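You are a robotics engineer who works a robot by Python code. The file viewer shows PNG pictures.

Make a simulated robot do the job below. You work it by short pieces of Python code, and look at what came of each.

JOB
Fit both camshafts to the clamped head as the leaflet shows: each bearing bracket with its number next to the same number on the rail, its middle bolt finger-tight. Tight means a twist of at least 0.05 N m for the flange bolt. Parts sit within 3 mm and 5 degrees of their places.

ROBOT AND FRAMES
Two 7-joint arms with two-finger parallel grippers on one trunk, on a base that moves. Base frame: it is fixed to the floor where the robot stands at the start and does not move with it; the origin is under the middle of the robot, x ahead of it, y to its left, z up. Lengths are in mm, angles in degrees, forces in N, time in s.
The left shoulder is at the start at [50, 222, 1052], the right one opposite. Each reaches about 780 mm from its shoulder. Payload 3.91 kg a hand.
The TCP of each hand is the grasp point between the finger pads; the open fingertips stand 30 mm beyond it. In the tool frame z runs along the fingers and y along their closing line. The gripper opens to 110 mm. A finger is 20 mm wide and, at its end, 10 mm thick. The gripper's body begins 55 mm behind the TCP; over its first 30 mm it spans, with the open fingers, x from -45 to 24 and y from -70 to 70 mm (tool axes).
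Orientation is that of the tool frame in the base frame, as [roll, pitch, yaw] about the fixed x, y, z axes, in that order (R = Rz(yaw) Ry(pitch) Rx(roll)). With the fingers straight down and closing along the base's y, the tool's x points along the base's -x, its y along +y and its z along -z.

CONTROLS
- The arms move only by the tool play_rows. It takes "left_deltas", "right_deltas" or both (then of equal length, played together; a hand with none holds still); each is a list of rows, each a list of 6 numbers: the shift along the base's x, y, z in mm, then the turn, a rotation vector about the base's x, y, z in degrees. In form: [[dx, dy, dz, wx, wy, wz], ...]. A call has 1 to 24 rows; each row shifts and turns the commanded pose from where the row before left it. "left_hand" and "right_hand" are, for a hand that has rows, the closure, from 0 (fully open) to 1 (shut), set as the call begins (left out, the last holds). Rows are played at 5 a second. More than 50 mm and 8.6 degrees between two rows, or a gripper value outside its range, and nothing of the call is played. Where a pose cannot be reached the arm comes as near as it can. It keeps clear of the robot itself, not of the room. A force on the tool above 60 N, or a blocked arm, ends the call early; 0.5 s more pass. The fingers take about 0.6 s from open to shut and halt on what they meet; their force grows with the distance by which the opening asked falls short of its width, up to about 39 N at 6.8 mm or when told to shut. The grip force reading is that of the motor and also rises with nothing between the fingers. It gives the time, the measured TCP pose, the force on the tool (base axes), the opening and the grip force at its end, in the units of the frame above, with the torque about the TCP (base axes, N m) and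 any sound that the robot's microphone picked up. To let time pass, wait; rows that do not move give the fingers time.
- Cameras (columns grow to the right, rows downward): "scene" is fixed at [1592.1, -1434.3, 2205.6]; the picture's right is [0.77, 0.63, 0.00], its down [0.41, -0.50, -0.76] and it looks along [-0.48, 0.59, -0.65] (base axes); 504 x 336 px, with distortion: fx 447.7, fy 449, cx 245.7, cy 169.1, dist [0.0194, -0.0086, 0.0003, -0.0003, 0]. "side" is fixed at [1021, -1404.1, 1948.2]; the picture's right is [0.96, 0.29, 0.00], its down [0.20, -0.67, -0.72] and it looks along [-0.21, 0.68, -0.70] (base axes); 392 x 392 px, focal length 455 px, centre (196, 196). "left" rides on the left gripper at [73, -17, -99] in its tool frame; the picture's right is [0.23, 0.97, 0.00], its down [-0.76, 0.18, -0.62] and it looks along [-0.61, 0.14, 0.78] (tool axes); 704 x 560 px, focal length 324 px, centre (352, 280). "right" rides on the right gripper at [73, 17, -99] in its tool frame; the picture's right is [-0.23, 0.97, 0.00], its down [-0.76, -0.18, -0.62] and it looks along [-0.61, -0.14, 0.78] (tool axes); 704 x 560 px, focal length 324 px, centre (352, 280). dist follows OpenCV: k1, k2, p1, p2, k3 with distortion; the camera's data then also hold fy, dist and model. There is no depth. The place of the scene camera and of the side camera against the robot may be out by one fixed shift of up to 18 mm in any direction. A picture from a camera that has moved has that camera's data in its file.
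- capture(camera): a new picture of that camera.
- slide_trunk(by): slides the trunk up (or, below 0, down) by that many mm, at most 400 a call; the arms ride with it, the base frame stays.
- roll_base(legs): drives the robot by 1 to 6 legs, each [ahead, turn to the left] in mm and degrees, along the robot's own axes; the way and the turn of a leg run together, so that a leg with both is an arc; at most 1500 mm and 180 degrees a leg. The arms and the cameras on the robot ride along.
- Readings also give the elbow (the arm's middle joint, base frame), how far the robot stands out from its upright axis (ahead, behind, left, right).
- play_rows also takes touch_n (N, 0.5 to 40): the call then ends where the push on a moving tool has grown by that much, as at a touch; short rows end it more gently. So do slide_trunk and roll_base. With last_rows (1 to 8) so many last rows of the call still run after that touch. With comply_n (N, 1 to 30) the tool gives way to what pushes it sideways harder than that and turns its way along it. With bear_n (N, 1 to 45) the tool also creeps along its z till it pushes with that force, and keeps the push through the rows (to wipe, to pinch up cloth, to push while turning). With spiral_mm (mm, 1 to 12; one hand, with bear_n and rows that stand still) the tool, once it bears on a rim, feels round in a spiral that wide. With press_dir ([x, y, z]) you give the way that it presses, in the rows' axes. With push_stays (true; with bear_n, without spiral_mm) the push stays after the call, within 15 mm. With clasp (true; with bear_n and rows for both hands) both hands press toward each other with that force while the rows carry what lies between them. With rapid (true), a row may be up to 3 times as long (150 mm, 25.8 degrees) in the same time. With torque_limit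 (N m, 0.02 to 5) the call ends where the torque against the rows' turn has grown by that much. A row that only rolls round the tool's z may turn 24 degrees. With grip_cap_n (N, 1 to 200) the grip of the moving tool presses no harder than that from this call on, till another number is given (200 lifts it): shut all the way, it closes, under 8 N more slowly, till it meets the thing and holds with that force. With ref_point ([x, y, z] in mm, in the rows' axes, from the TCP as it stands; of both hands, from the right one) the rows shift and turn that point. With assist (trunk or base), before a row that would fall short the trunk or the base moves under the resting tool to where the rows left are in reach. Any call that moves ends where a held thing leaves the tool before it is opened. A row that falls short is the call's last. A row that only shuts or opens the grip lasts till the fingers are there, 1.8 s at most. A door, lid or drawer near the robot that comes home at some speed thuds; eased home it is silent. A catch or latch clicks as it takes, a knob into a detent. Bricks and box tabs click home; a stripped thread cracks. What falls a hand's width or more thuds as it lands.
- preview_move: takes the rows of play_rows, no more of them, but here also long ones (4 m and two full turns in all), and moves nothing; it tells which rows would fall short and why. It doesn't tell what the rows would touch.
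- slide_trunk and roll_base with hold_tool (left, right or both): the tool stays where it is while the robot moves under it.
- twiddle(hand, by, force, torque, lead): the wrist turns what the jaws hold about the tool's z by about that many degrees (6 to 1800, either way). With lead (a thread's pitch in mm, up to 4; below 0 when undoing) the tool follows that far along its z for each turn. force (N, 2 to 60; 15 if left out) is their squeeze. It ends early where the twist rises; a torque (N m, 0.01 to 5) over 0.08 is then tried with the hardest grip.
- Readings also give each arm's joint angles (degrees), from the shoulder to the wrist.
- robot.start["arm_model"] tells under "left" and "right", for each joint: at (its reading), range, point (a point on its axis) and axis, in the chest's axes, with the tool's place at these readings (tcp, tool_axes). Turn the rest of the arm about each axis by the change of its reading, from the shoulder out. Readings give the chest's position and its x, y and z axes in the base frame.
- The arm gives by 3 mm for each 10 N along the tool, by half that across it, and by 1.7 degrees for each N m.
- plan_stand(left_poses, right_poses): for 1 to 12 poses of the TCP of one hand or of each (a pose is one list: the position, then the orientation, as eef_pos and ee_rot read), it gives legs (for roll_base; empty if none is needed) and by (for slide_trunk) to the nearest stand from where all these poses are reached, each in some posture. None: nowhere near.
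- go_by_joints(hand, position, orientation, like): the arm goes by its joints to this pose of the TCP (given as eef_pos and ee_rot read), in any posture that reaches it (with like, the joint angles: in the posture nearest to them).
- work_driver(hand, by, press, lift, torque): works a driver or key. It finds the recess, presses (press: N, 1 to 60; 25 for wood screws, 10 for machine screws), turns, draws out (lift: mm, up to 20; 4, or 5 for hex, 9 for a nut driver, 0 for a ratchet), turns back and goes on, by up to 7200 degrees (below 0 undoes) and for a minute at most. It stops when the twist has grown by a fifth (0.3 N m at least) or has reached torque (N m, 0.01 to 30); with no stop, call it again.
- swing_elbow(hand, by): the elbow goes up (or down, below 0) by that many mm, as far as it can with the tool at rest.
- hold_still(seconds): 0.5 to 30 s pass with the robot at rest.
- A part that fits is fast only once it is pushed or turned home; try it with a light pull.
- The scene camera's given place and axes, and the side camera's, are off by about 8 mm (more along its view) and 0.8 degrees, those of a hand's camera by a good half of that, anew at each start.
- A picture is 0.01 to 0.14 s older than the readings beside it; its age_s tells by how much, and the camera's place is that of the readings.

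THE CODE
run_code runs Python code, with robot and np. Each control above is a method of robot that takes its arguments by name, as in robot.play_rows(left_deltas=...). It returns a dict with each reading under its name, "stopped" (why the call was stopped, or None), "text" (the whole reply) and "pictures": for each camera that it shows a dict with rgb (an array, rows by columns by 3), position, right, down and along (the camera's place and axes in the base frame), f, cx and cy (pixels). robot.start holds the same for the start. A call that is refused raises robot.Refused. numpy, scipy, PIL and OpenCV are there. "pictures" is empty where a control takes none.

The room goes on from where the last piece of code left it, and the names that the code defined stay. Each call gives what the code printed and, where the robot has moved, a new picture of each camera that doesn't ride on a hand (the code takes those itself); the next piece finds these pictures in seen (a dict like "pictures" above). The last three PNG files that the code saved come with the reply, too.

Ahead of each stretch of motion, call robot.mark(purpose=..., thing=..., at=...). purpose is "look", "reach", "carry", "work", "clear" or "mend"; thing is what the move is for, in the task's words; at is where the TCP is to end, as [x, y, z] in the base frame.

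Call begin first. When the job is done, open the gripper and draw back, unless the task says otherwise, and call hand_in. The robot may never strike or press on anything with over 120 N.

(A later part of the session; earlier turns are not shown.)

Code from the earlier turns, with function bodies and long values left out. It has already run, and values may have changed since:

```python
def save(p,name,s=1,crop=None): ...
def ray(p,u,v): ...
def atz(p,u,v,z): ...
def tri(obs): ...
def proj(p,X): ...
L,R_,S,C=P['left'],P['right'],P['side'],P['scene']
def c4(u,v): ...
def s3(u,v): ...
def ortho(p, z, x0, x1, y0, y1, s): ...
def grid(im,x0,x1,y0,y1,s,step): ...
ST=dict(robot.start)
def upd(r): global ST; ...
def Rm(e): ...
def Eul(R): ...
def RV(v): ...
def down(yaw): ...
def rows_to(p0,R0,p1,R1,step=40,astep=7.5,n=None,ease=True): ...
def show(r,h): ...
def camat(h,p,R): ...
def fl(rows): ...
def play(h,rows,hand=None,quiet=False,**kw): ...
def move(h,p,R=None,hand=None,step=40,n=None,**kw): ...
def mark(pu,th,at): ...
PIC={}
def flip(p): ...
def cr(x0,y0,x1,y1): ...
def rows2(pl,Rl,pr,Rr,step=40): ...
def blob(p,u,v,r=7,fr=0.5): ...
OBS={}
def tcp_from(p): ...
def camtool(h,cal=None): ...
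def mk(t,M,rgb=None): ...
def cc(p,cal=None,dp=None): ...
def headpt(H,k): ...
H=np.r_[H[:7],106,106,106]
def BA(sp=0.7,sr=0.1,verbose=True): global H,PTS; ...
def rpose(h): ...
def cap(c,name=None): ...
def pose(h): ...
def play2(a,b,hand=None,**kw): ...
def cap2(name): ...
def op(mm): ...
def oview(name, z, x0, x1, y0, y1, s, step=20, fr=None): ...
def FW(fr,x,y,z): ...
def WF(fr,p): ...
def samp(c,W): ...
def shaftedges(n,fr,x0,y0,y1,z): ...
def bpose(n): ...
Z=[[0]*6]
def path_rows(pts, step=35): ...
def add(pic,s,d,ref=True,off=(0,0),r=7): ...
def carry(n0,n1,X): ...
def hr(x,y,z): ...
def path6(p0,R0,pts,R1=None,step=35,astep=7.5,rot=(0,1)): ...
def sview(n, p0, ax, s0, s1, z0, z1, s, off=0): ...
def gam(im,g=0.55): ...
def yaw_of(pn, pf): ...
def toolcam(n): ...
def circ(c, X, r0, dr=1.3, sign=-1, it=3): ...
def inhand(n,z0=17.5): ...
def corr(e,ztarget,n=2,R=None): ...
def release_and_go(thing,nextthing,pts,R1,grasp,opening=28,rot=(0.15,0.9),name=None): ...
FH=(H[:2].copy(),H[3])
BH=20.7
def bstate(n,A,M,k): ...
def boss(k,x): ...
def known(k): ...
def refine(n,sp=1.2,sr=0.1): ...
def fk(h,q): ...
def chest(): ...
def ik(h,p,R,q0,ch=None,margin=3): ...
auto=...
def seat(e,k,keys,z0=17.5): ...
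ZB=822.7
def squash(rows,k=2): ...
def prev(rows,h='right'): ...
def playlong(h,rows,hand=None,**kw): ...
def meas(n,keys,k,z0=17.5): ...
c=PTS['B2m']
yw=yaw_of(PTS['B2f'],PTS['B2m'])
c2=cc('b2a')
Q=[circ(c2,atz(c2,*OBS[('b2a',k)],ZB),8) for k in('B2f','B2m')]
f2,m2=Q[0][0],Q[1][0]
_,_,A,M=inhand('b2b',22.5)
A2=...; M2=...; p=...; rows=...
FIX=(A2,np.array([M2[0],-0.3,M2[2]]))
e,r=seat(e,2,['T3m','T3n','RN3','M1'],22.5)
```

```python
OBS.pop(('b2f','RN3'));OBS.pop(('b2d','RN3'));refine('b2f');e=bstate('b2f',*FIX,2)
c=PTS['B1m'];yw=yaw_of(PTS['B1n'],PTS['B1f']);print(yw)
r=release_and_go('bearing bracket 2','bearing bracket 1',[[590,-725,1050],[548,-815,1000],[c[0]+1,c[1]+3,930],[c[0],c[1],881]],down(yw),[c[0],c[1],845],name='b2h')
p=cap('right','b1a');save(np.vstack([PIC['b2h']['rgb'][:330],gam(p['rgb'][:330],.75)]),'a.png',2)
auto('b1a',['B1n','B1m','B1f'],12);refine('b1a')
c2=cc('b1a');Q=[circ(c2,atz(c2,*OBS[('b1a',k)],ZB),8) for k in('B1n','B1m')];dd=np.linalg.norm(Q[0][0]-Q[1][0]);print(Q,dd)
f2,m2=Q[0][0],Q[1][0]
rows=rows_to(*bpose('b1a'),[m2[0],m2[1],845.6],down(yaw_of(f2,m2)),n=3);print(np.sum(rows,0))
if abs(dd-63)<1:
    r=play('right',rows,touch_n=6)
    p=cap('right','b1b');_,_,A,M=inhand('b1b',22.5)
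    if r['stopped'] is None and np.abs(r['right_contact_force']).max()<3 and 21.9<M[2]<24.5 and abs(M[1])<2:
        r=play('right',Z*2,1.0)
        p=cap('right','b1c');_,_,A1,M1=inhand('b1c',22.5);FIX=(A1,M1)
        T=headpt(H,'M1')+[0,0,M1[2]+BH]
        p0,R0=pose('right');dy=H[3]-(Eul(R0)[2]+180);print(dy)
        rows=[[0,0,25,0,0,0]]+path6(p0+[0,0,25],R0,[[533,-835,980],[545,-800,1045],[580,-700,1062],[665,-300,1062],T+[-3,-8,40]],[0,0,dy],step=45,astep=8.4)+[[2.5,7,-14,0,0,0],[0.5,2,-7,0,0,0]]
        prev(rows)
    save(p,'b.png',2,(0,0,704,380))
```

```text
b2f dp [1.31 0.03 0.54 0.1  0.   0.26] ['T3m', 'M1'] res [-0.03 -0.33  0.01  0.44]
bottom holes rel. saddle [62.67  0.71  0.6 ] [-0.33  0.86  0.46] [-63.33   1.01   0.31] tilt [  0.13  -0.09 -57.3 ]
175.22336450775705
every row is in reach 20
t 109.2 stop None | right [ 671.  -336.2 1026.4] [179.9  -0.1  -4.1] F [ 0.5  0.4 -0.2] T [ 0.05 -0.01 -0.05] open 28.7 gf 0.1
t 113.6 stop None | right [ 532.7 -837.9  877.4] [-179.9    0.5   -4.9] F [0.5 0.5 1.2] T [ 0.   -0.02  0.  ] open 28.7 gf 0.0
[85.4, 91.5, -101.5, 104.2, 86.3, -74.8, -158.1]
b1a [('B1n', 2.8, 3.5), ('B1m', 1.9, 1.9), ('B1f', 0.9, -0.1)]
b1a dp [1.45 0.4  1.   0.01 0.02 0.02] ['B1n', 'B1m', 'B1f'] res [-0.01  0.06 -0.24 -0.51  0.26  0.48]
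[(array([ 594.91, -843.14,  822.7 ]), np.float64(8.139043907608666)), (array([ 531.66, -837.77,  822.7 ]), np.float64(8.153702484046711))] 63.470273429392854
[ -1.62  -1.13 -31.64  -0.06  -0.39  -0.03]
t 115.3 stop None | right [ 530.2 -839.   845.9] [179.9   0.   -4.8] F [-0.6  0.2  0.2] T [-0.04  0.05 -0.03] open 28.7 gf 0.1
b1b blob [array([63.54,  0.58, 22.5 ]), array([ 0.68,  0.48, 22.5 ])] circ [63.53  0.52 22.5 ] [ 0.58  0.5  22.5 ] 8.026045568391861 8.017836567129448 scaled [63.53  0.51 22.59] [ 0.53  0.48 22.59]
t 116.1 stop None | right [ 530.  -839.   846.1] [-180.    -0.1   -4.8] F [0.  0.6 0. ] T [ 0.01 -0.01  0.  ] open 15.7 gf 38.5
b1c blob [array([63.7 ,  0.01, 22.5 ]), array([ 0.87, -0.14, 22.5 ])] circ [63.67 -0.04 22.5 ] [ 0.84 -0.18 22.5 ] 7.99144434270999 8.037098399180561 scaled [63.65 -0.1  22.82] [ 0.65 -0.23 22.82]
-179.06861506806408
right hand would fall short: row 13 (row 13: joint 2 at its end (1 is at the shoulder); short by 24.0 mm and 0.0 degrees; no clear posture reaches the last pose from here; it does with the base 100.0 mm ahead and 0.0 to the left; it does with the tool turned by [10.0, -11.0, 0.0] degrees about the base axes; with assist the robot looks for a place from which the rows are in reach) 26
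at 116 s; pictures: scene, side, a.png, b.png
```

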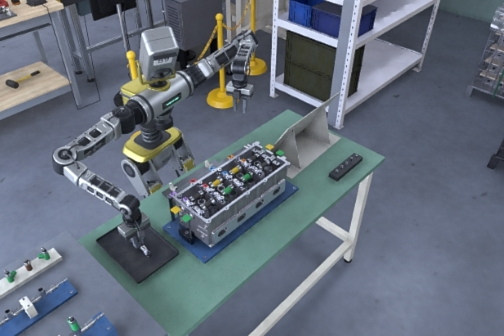

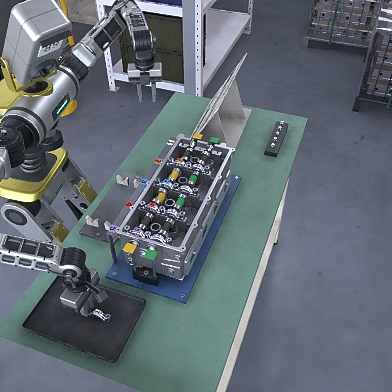

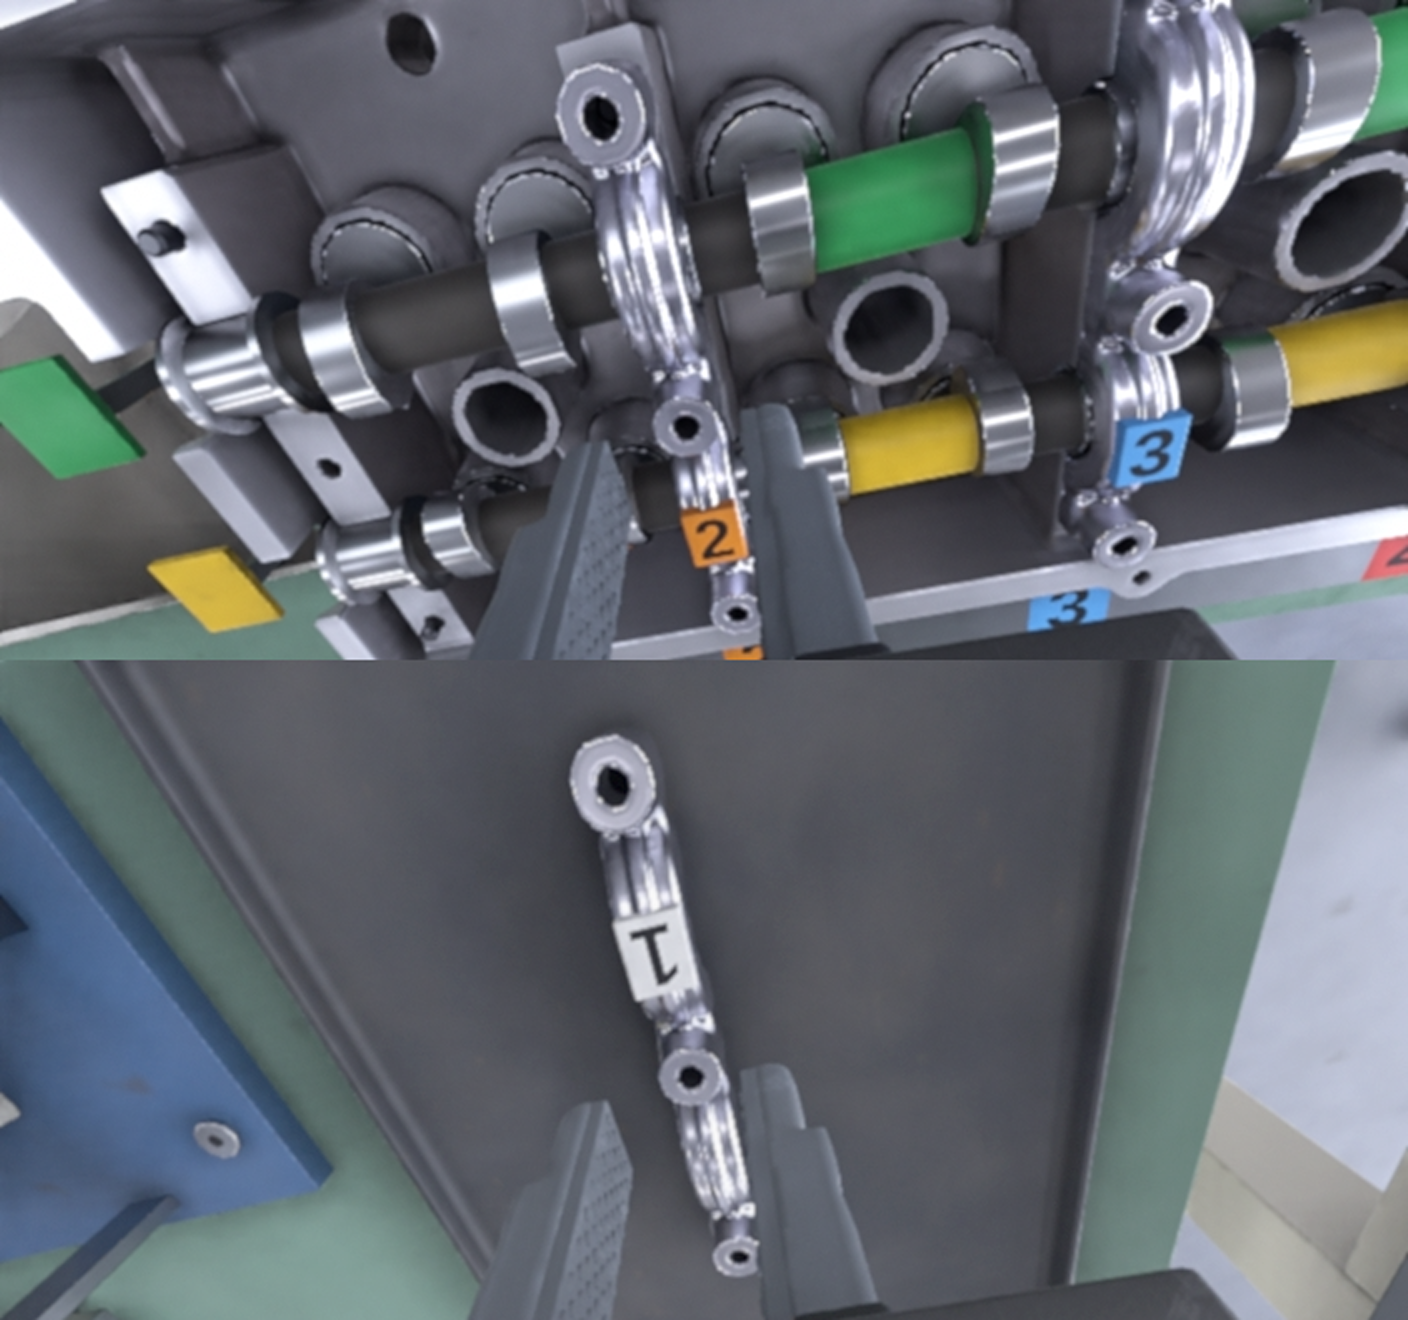

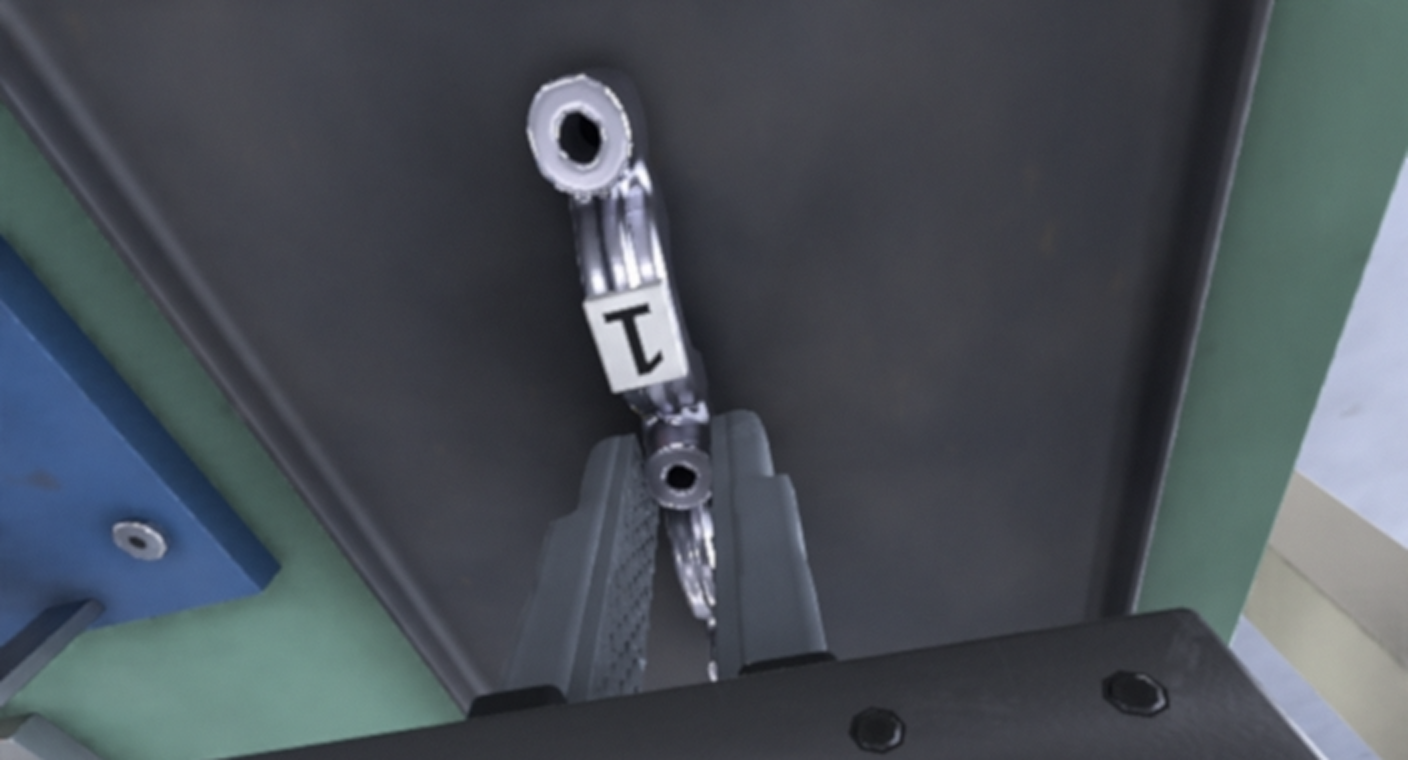

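```python
rows=[[0,0,25,0,0,0]]+path6(p0+[0,0,25],R0,[[530,-838,985],[540,-810,1048],[580,-715,1062],[642,-555,1062]],[0,0,-184],step=45,astep=8.4)
if prev(rows):
    mark('carry','bearing bracket 1',T)
    r=playlong('right',rows)
    r=upd(robot.roll_base(legs=[[0,30]]));show(r,'right');print(r['robot x, y, heading'])
    p0,R0=pose('right')
    rows=path6(p0,R0,[T+[-3,-10,42],T+[0,0,19]],down(H[3]),step=25,rot=(0,0.75))
    if prev(rows):
        r=play('right',rows+Z);print(r['right_joint angles'])
        e=meas('b1d',['T2m','T2n','RF1'],1,22.5)
        save(PIC['b1d'],'a.png',2,(0,0,704,380))
```

```text
every row is in reach 24
t 121.4 stop None | right [ 643.7 -556.2 1062.1] [180.    0.1 171.4] F [-0.3 -0.2 -1.1] T [0.   0.02 0.02] open 15.7 gf 39.3
t 123.3 stop None | right [ 664.9 -295.6 1062.5] [-180.     0.  -158.7] F [ 0.3  0.2 -0.4] T [0.01 0.   0.  ] open 15.7 gf 38.7
[167.8, -388.2, 33.6]
every row is in reach 6
t 124.9 stop None | right [ 681.7 -231.7 1022.2] [180.    0.1 176.3] F [ 0.5 -0.1 -1.6] T [0.   0.02 0.  ] open 15.7 gf 39.1
[100.9, 31.7, -95.2, 80.5, 98.9, -92.0, 86.3]
b1d blob [array([63.79, -0.26, 22.5 ]), array([ 0.79, -0.3 , 22.5 ])] circ [63.54 -0.14 22.5 ] [ 1.  -0.3 22.5] 7.978673784910918 7.971556156590851 scaled [63.49 -0.29 23.38] [ 0.49 -0.46 23.38]
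b1d [('T2m', 2.1, -0.8), ('T2n', 3.4, -0.5)]
b1d dp [-0.25 -0.69  0.74 -0.01  0.01  0.01] ['T2m', 'T2n'] res [ 0.07 -0.04 -0.09  0.05]
bottom holes rel. saddle [-63.76  -0.33  18.6 ] [-0.76 -0.47 18.65] [62.24 -0.62 18.71] tilt [  0.05  -0.04 -57.3 ]
at 125 s; pictures: scene, side, a.png
```

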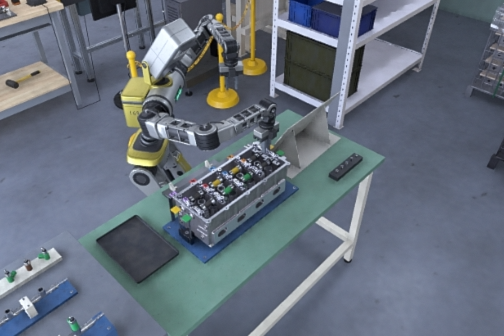

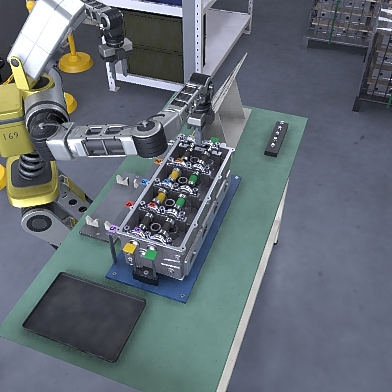

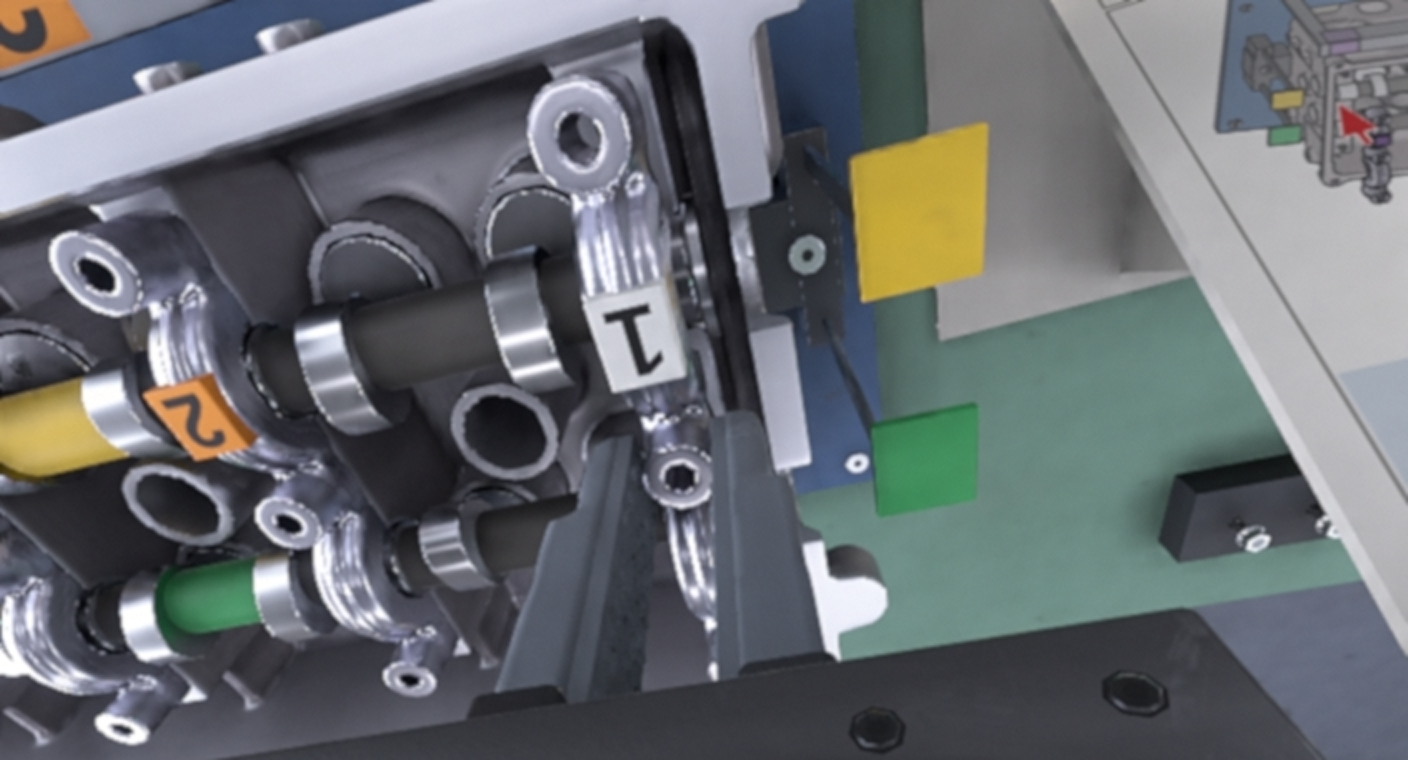

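```python
add('y1_left',2,dict(PB=(1222,49)));add('y5_left',2,dict(PB=(1145,17)));add('b1d',2,dict(PB=(857,463)));add('s_left',1.5,dict(PB=(349,436)),ref=False)
PTS['PB'],res=tri([(cc(n),*OBS[(n,'PB')]) for n in['y1_left','y5_left','s_left','b1d']]);print(PTS['PB'],res)
refine('b1d');e=bstate('b1d',*FIX,1)
save(np.hstack([oview('b1d',H[2],-85,5,180,250,10,10,FH),oview('y5_left',H[2],-85,5,180,250,10,10,FH)]),'a.png')
save(PIC['b1d'],'b.png',10,(570,215,690,295))
```

```text
[ 806.47 -177.36  812.36] [0.21 0.25 0.52 0.14]
b1d dp [-0.27 -0.69  0.72 -0.01  0.03  0.02] ['T2m', 'T2n', 'PB'] res [ 0.05 -0.02 -0.07  0.05  0.01 -0.06]
bottom holes rel. saddle [-63.78  -0.34  18.59] [-0.78 -0.47 18.63] [62.22 -0.6  18.67] tilt [  0.04  -0.04 -57.3 ]
at 125 s; pictures: a.png, b.png
```

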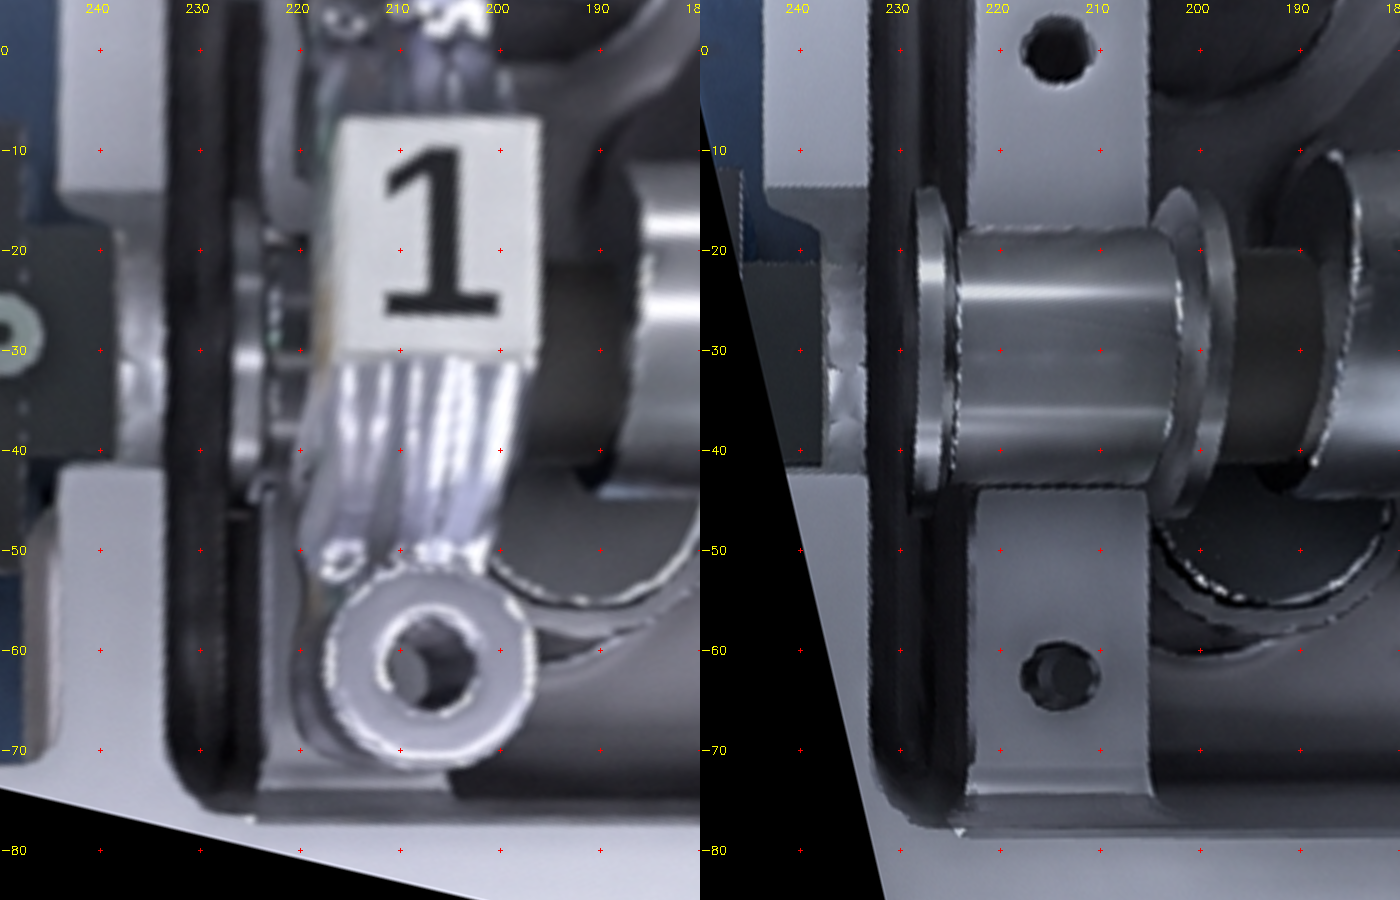

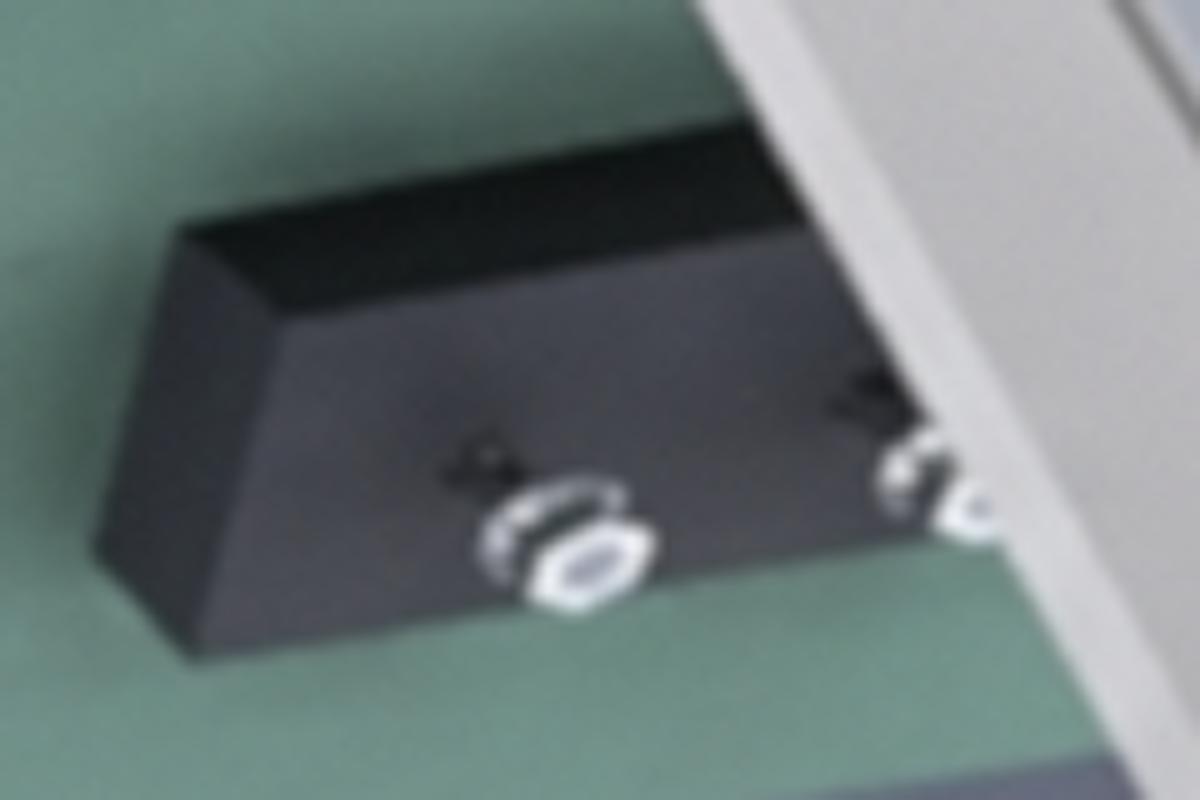

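```python
FIX=(A1+[0,-0.3,0],M1+[0,-0.3,0]);e=bstate('b1d',*FIX,1)
e,r=seat(e,1,['T2m','T2n','PB'],22.5)
c1=cc('b1d')
print('bolt1 top',tri([(c1,570+59.3,215+56.5),(S,819/3,434/3)]),tri([(c1,570+59.3,215+56.5),c4(828,360)]))
bot=atz(c1,570+18,215+23,800);bot2=atz(c1,570+9.2,215+55,800);print(bot,bot2)
for z in(820,825,830,835): print(z,atz(c1,570+28.5,215+32,z),atz(c1,570+48,215+45.5,z))
for z in(840,845,850): print(z,atz(c1,570+59.3,215+56.5,z))
```

```text
bottom holes rel. saddle [-63.78  -0.64  18.59] [-0.78 -0.77 18.63] [62.22 -0.9  18.67] tilt [  0.04  -0.04 -57.3 ]
t 125.7 stop None | right [ 682.5 -229.4 1014.1] [180.    0.  176.3] F [ 0.  -0.6 -1.2] T [0.   0.   0.01] open 15.7 gf 39.0
b1e blob [array([63.7 , -0.17, 22.5 ]), array([ 0.83, -0.29, 22.5 ])] circ [63.53 -0.12 22.5 ] [ 0.99 -0.29 22.5 ] 7.989554831917417 7.976724221356883 scaled [63.48 -0.28 23.39] [ 0.48 -0.45 23.39]
b1e [('T2m', 1.8, 0.4), ('T2n', 2.8, 0.6), ('PB', 1.2, 0.1)]
b1e dp [-0.42 -0.81 -0.1  -0.04  0.01 -0.02] ['T2m', 'T2n', 'PB'] res [ 0.18 -0.03 -0.1  -0.01 -0.19  0.08]
bottom holes rel. saddle [-62.79   0.24   9.47] [0.21 0.18 9.41] [63.21  0.12  9.34] tilt [ -0.06   0.12 -57.3 ]
t 128.0 stop stopped in row 8 (right hand): the force on the tool changed by as much as was asked; the commanded pose now lies on the row's line, as far along as the tool got | right [ 680.8 -231.7 1004.8] [179.9  -0.2 176.2] F [ 0.3  0.1 -0.1] T [ 0.04 -0.04 -0.01] open 15.7 gf 38.9
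[0.82, -0.97, 8.7]
b1f blob [array([63.7, -0.2, 22.5]), array([ 0.83, -0.28, 22.5 ])] circ [63.48 -0.16 22.5 ] [ 1.02 -0.27 22.5 ] 7.99507581218359 7.98604167338473 scaled [63.42 -0.34 23.53] [ 0.42 -0.46 23.53]
b1f [('T2m', 3.8, 0.9), ('PB', 1.6, 0.5)]
b1f dp [-0.99 -1.27  0.01 -0.02  0.02 -0.01] ['T2m', 'PB'] res [-0.04 -0.   -0.08 -0.04]
bottom holes rel. saddle [-63.18  -0.12   0.68] [-0.18 -0.23  0.47] [62.82 -0.34  0.25] tilt [ -0.19   0.1  -57.3 ]
bolt1 top (array([896.54,  18.62, 852.59]), array([7.36, 7.36])) (array([920.31,  43.35, 834.9 ]), array([15.29, 15.29]))
[876.01  -3.48 800.  ] [922.56  -7.43 800.  ]
820 [875.31  -3.53 820.  ] [901.55  20.43 820.  ]
825 [870.92  -6.91 825.  ] [896.72  16.65 825.  ]
830 [866.53 -10.28 830.  ] [891.89  12.88 830.  ]
835 [862.13 -13.66 835.  ] [887.06   9.1  835.  ]
840 [901.89  19.87 840.  ]
845 [896.71  15.84 845.  ]
850 [891.53  11.8  850.  ]
at 128 s; pictures: scene, side, a.png
```

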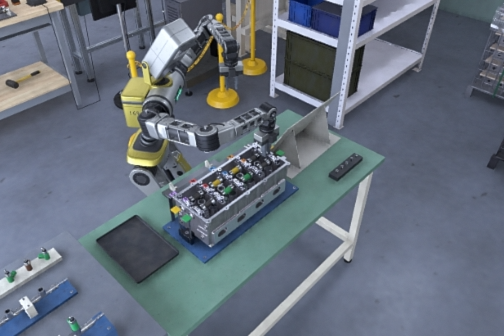

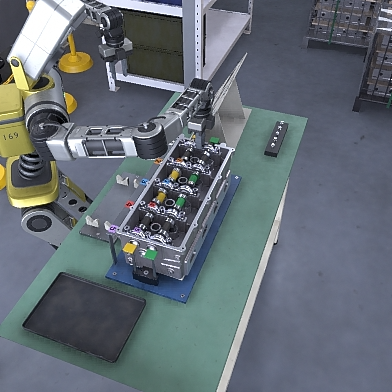

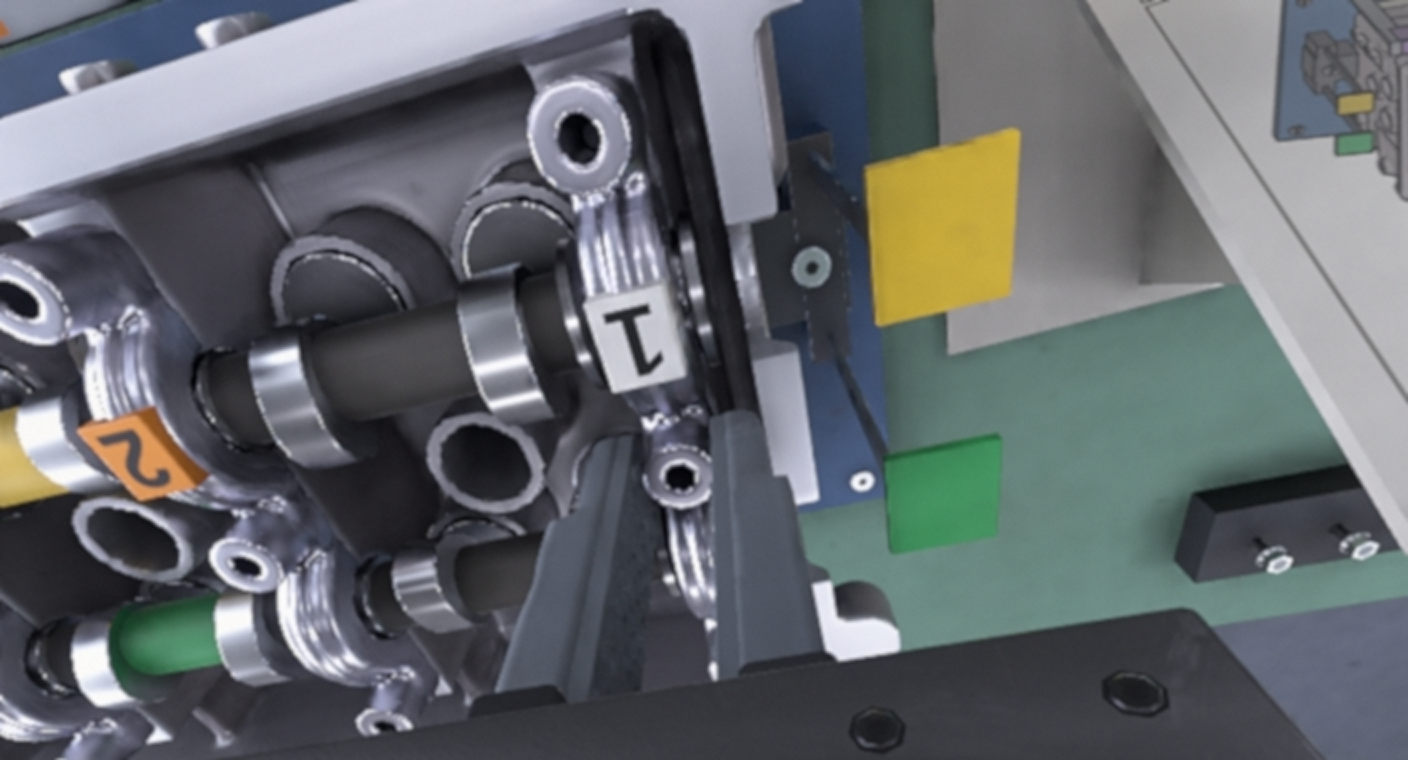

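```python
def PS(p,yw): return [float(x) for x in[*p,*Eul(down(yw))]]
bolts=[np.array([901.5+2.7*i,20+40*i,865]) for i in range(5)]
holes=[boss(k,0)+[0,0,30] for k in range(1,6)]
for h in['right','left']:
    for nm,ps in [('all',[bolts[0],bolts[4],holes[0],holes[4]]),('far3',[bolts[2],bolts[4],holes[0],holes[2]]),('near2',[bolts[0],bolts[1],holes[3],holes[4]])]:
        try: print(h,nm,robot.plan_stand(**{h+'_poses':[PS(p,86) for p in ps]})['text'].replace('\n',' '))
        except Exception as ex: print(h,nm,ex)
# far stretcher and edge
leg=atz(C,1043/3,783/3,0)
for z in(150,200,250,300): print(z,atz(C,1050/3,725/3,z),atz(C,770/3,995/3,z),leg)
print('edge',atz(c1,1200/2,605/2,800),atz(c1,1355/2,582/2,800))
cr_=cc('ready_right');cl_=cc('ready_left')
print('left knee',tri([(cr_,745/1.5,272/1.5),(cl_,325/1.5,215/1.5)]),'wheel front',tri([(cr_,737/1.5,213/1.5),(cl_,334/1.5,185/1.5)]))
save(seen['scene'],'a.png',3)
```

```text
right all legs: None by: None
right far3 legs: [[0.0, -18.4], [1185.9, 0.0], [0.0, -71.6]] by: 0.0
right near2 legs: [[0.0, -28.3], [1107.4, 0.0], [0.0, -61.7]] by: 0.0
left all legs: [[0.0, -31.6], [1144.8, 0.0], [0.0, 91.6]] by: 0.0
left far3 legs: [[0.0, -28.3], [1107.4, 0.0], [0.0, 88.3]] by: 0.0
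left near2 legs: [[0.0, -42.3], [1115.0, 0.0], [0.0, 72.3]] by: 0.0
150 [971.78 299.22 150.  ] [ 898.64 -501.01  150.  ] [990.72 282.31   0.  ]
200 [986.87 257.05 200.  ] [ 915.51 -523.71  200.  ] [990.72 282.31   0.  ]
250 [1001.95  214.89  250.  ] [ 932.38 -546.41  250.  ] [990.72 282.31   0.  ]
300 [1017.04  172.72  300.  ] [ 949.24 -569.11  300.  ] [990.72 282.31   0.  ]
edge [989.52  25.92 800.  ] [997.11 118.93 800.  ]
left knee (array([274.51, -33.27, 732.16]), array([9.85, 9.85])) wheel front (array([236.91, -41.4 , 589.37]), array([11.84, 11.84]))
at 128 s; pictures: scene, side, a.png
```

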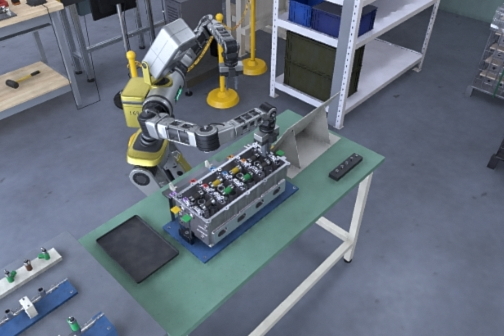

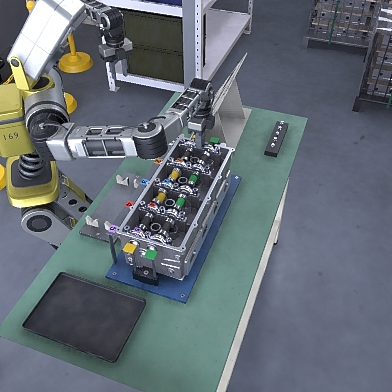

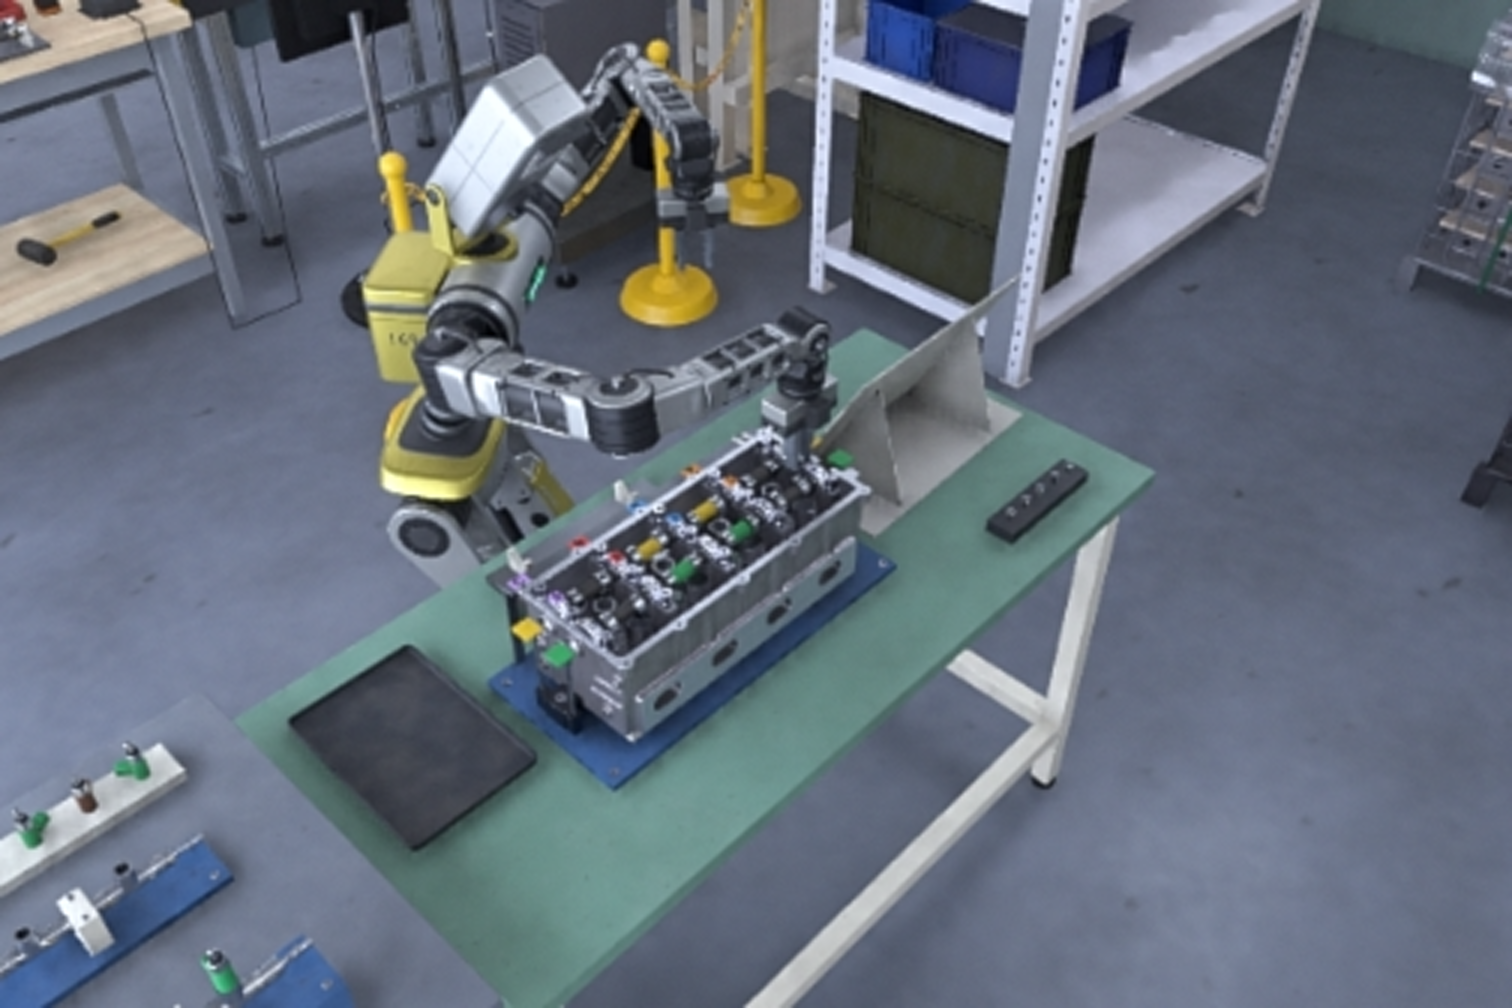

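```python
print('leg',atz(cr_,78/1.5,510/1.5,0),atz(cc('h0_right'),197/2,710/2,0),atz(cc('h0_right'),50/2,733/2,0))
for cx,cy,hd in[(1215,-410,-140),(1215,-420,-146),(1220,-390,-135)]:
    ch=(np.array([cx,cy,1152.5]),RV([0,0,hd]));print(cx,cy,hd,'edge gap',cx-(987.5+.0675*cy))
    for nm,p in[('b0',bolts[0]),('b4',bolts[4]),('b4up',bolts[4]+[0,-20,100]),('h1',holes[0]),('h5',holes[4]),('h5up',holes[4]+[0,0,50])]:
        x,e,el=ik('right',p,down(176),[100,70,-100,90,95,-85,0],ch,margin=5);print('  ',nm,np.round(x),round(e,1),np.round(el))
a=(-600,2400,-1400,2000,0.35)
save(np.hstack([oview(S,0,*a,200),oview(C,0,*a,200)]),'a.png',0.62)
```

```text
leg [2496.86  427.59    0.  ] [2472.84  415.85    0.  ] [2989.23  381.96    0.  ]
1215 -410 -140 edge gap 255.17499999999995
   b0 [  42.  142. -117.  118.  114.  -25.   -6.] 0.0 [1027.  -20. 1312.]
   b4 [  67.  142. -124.   79.  126.  -50.  -39.] 0.0 [1069.   14. 1232.]
   b4up [  35.  142. -119.   86.  159.  -49.  -55.] 8.8 [1011.  -34. 1331.]
   h1 [ 103.  101.  -92.  113.   92. -101.   56.] 0.0 [ 872.  -22. 1144.]
   h5 [ 100.   21. -100.   53.  101.  -90.   76.] 0.0 [ 762. -387. 1196.]
   h5up [104.  19. -99.  50. 103. -95.  74.] 0.0 [ 769. -392. 1220.]
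1215 -420 -146 edge gap 255.85000000000002
   b0 [  57.  142. -111.  118.   97.  -42.    6.] 0.0 [1097.    8. 1267.]
   b4 [  82.  142. -113.   80.  102.  -64.  -28.] 0.0 [1123.   24. 1177.]
   b4up [  36.  142. -109.   89.  149.  -49.  -46.] 0.1 [1051.  -24. 1329.]
   h1 [104.  92. -95. 109.  93. -99.  55.] 0.0 [ 875.  -22. 1153.]
   h5 [ 98.  11. -99.  44. 101. -91.  70.] 0.0 [ 786. -398. 1193.]
   h5up [103.   9. -98.  39. 103. -96.  68.] 0.0 [ 794. -405. 1216.]
1220 -390 -135 edge gap 258.82500000000005
   b0 [  37.  142. -122.  120.  128.  -18.  -16.] 0.1 [ 989.  -28. 1326.]
   b4 [  59.  142. -133.   80.  142.  -43.  -47.] 0.0 [1031.   11. 1257.]
   b4up [  36.  142. -125.   85.  159.  -50.  -54.] 24.9 [ 989.  -29. 1326.]
   h1 [ 102.  106.  -90.  114.   92. -102.   57.] 0.0 [ 866.  -18. 1139.]
   h5 [ 100.   25. -100.   54.  101.  -90.   77.] 0.0 [ 756. -385. 1196.]
   h5up [ 104.   24. -100.   50.  103.  -95.   75.] 0.0 [ 763. -389. 1219.]
at 128 s; pictures: a.png
```

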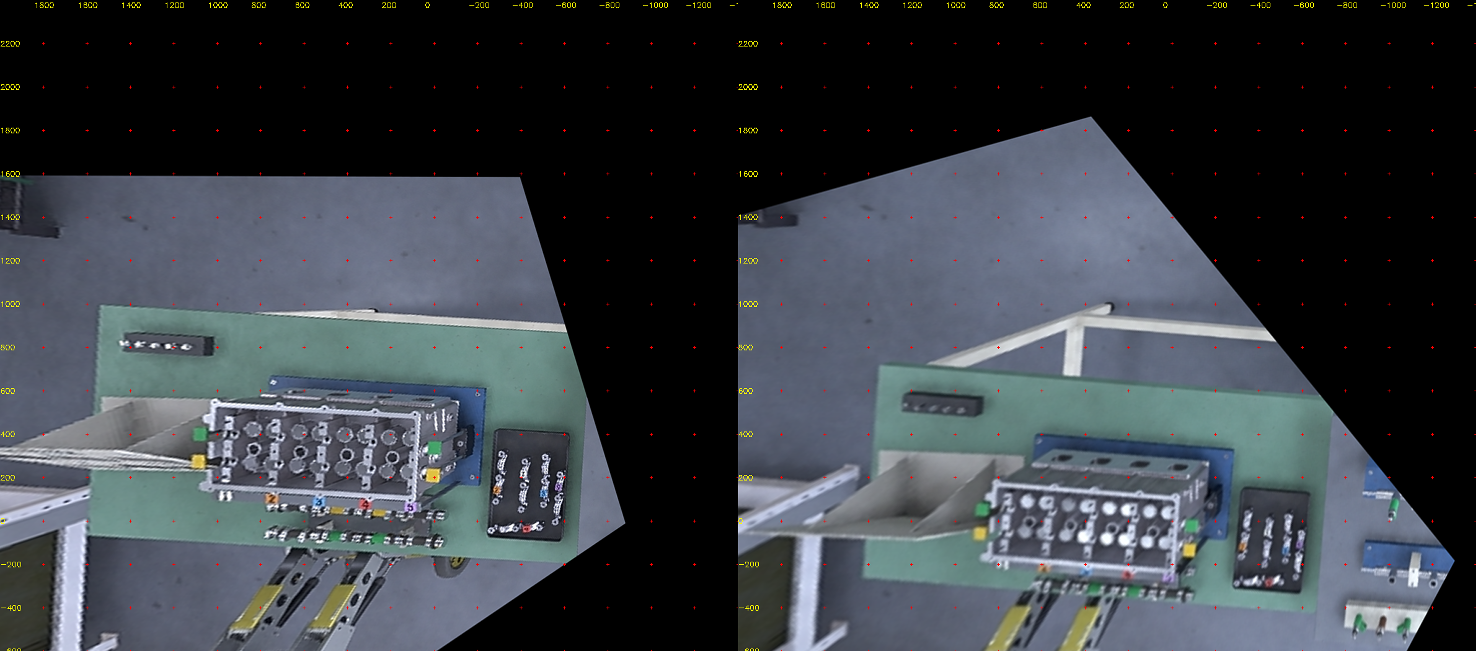

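```python
p0,R0=pose('right')
mark('clear','bearing bracket 1',p0+[-25,-8,108])
r=play('right',Z+[[0,0,8,0,0,0],[0,0,17,0,0,0]],op(26));cap('right','b1h')
r=play('right',[[-5,-2,28,0,0,0],[-12,-4,35,0,0,0],[-8,-2,20,0,0,0]]);cap('right','b1i');print(r['right_elbow'],r['stands out'])
mark('reach','flange bolt',bolts[4])
hd=ST['robot x, y, heading'][2]
r=upd(robot.roll_base(legs=[[0,93-hd],[650,0],[600*np.radians(93),-93]]));print(r['stopped'],r['robot x, y, heading'],r['t'])
save(np.vstack([PIC['b1h']['rgb'][:330],PIC['b1i']['rgb'][:330]]),'a.png',2)
save(np.vstack([cap('left')['rgb'][:400],cap('right')['rgb'][:400]]),'b.png',1.2)
```

```text
t 129.1 stop None | right [ 682.4 -231.6 1026.9] [179.9  -0.2 176.2] F [-0.6  0.   0.6] T [-0.02 -0.02 -0.01] open 25.4 gf 0.0
t 130.2 stop None | right [ 660.7 -238.4 1110.6] [179.9  -0.1 176.2] F [ 0.2  0.7 -1.1] T [-0.01  0.01  0.04] open 25.4 gf 0.0
[614.9, -517.6, 1244.2] [545.0, 293.0, 529.0, 423.0]
stopped in leg 1: the robot was blocked (the scanner: something stands in the base's way); the commanded pose is now the measured one [164.0, -388.3, 45.0] 134.3
at 134 s; pictures: scene, side, a.png, b.png
```

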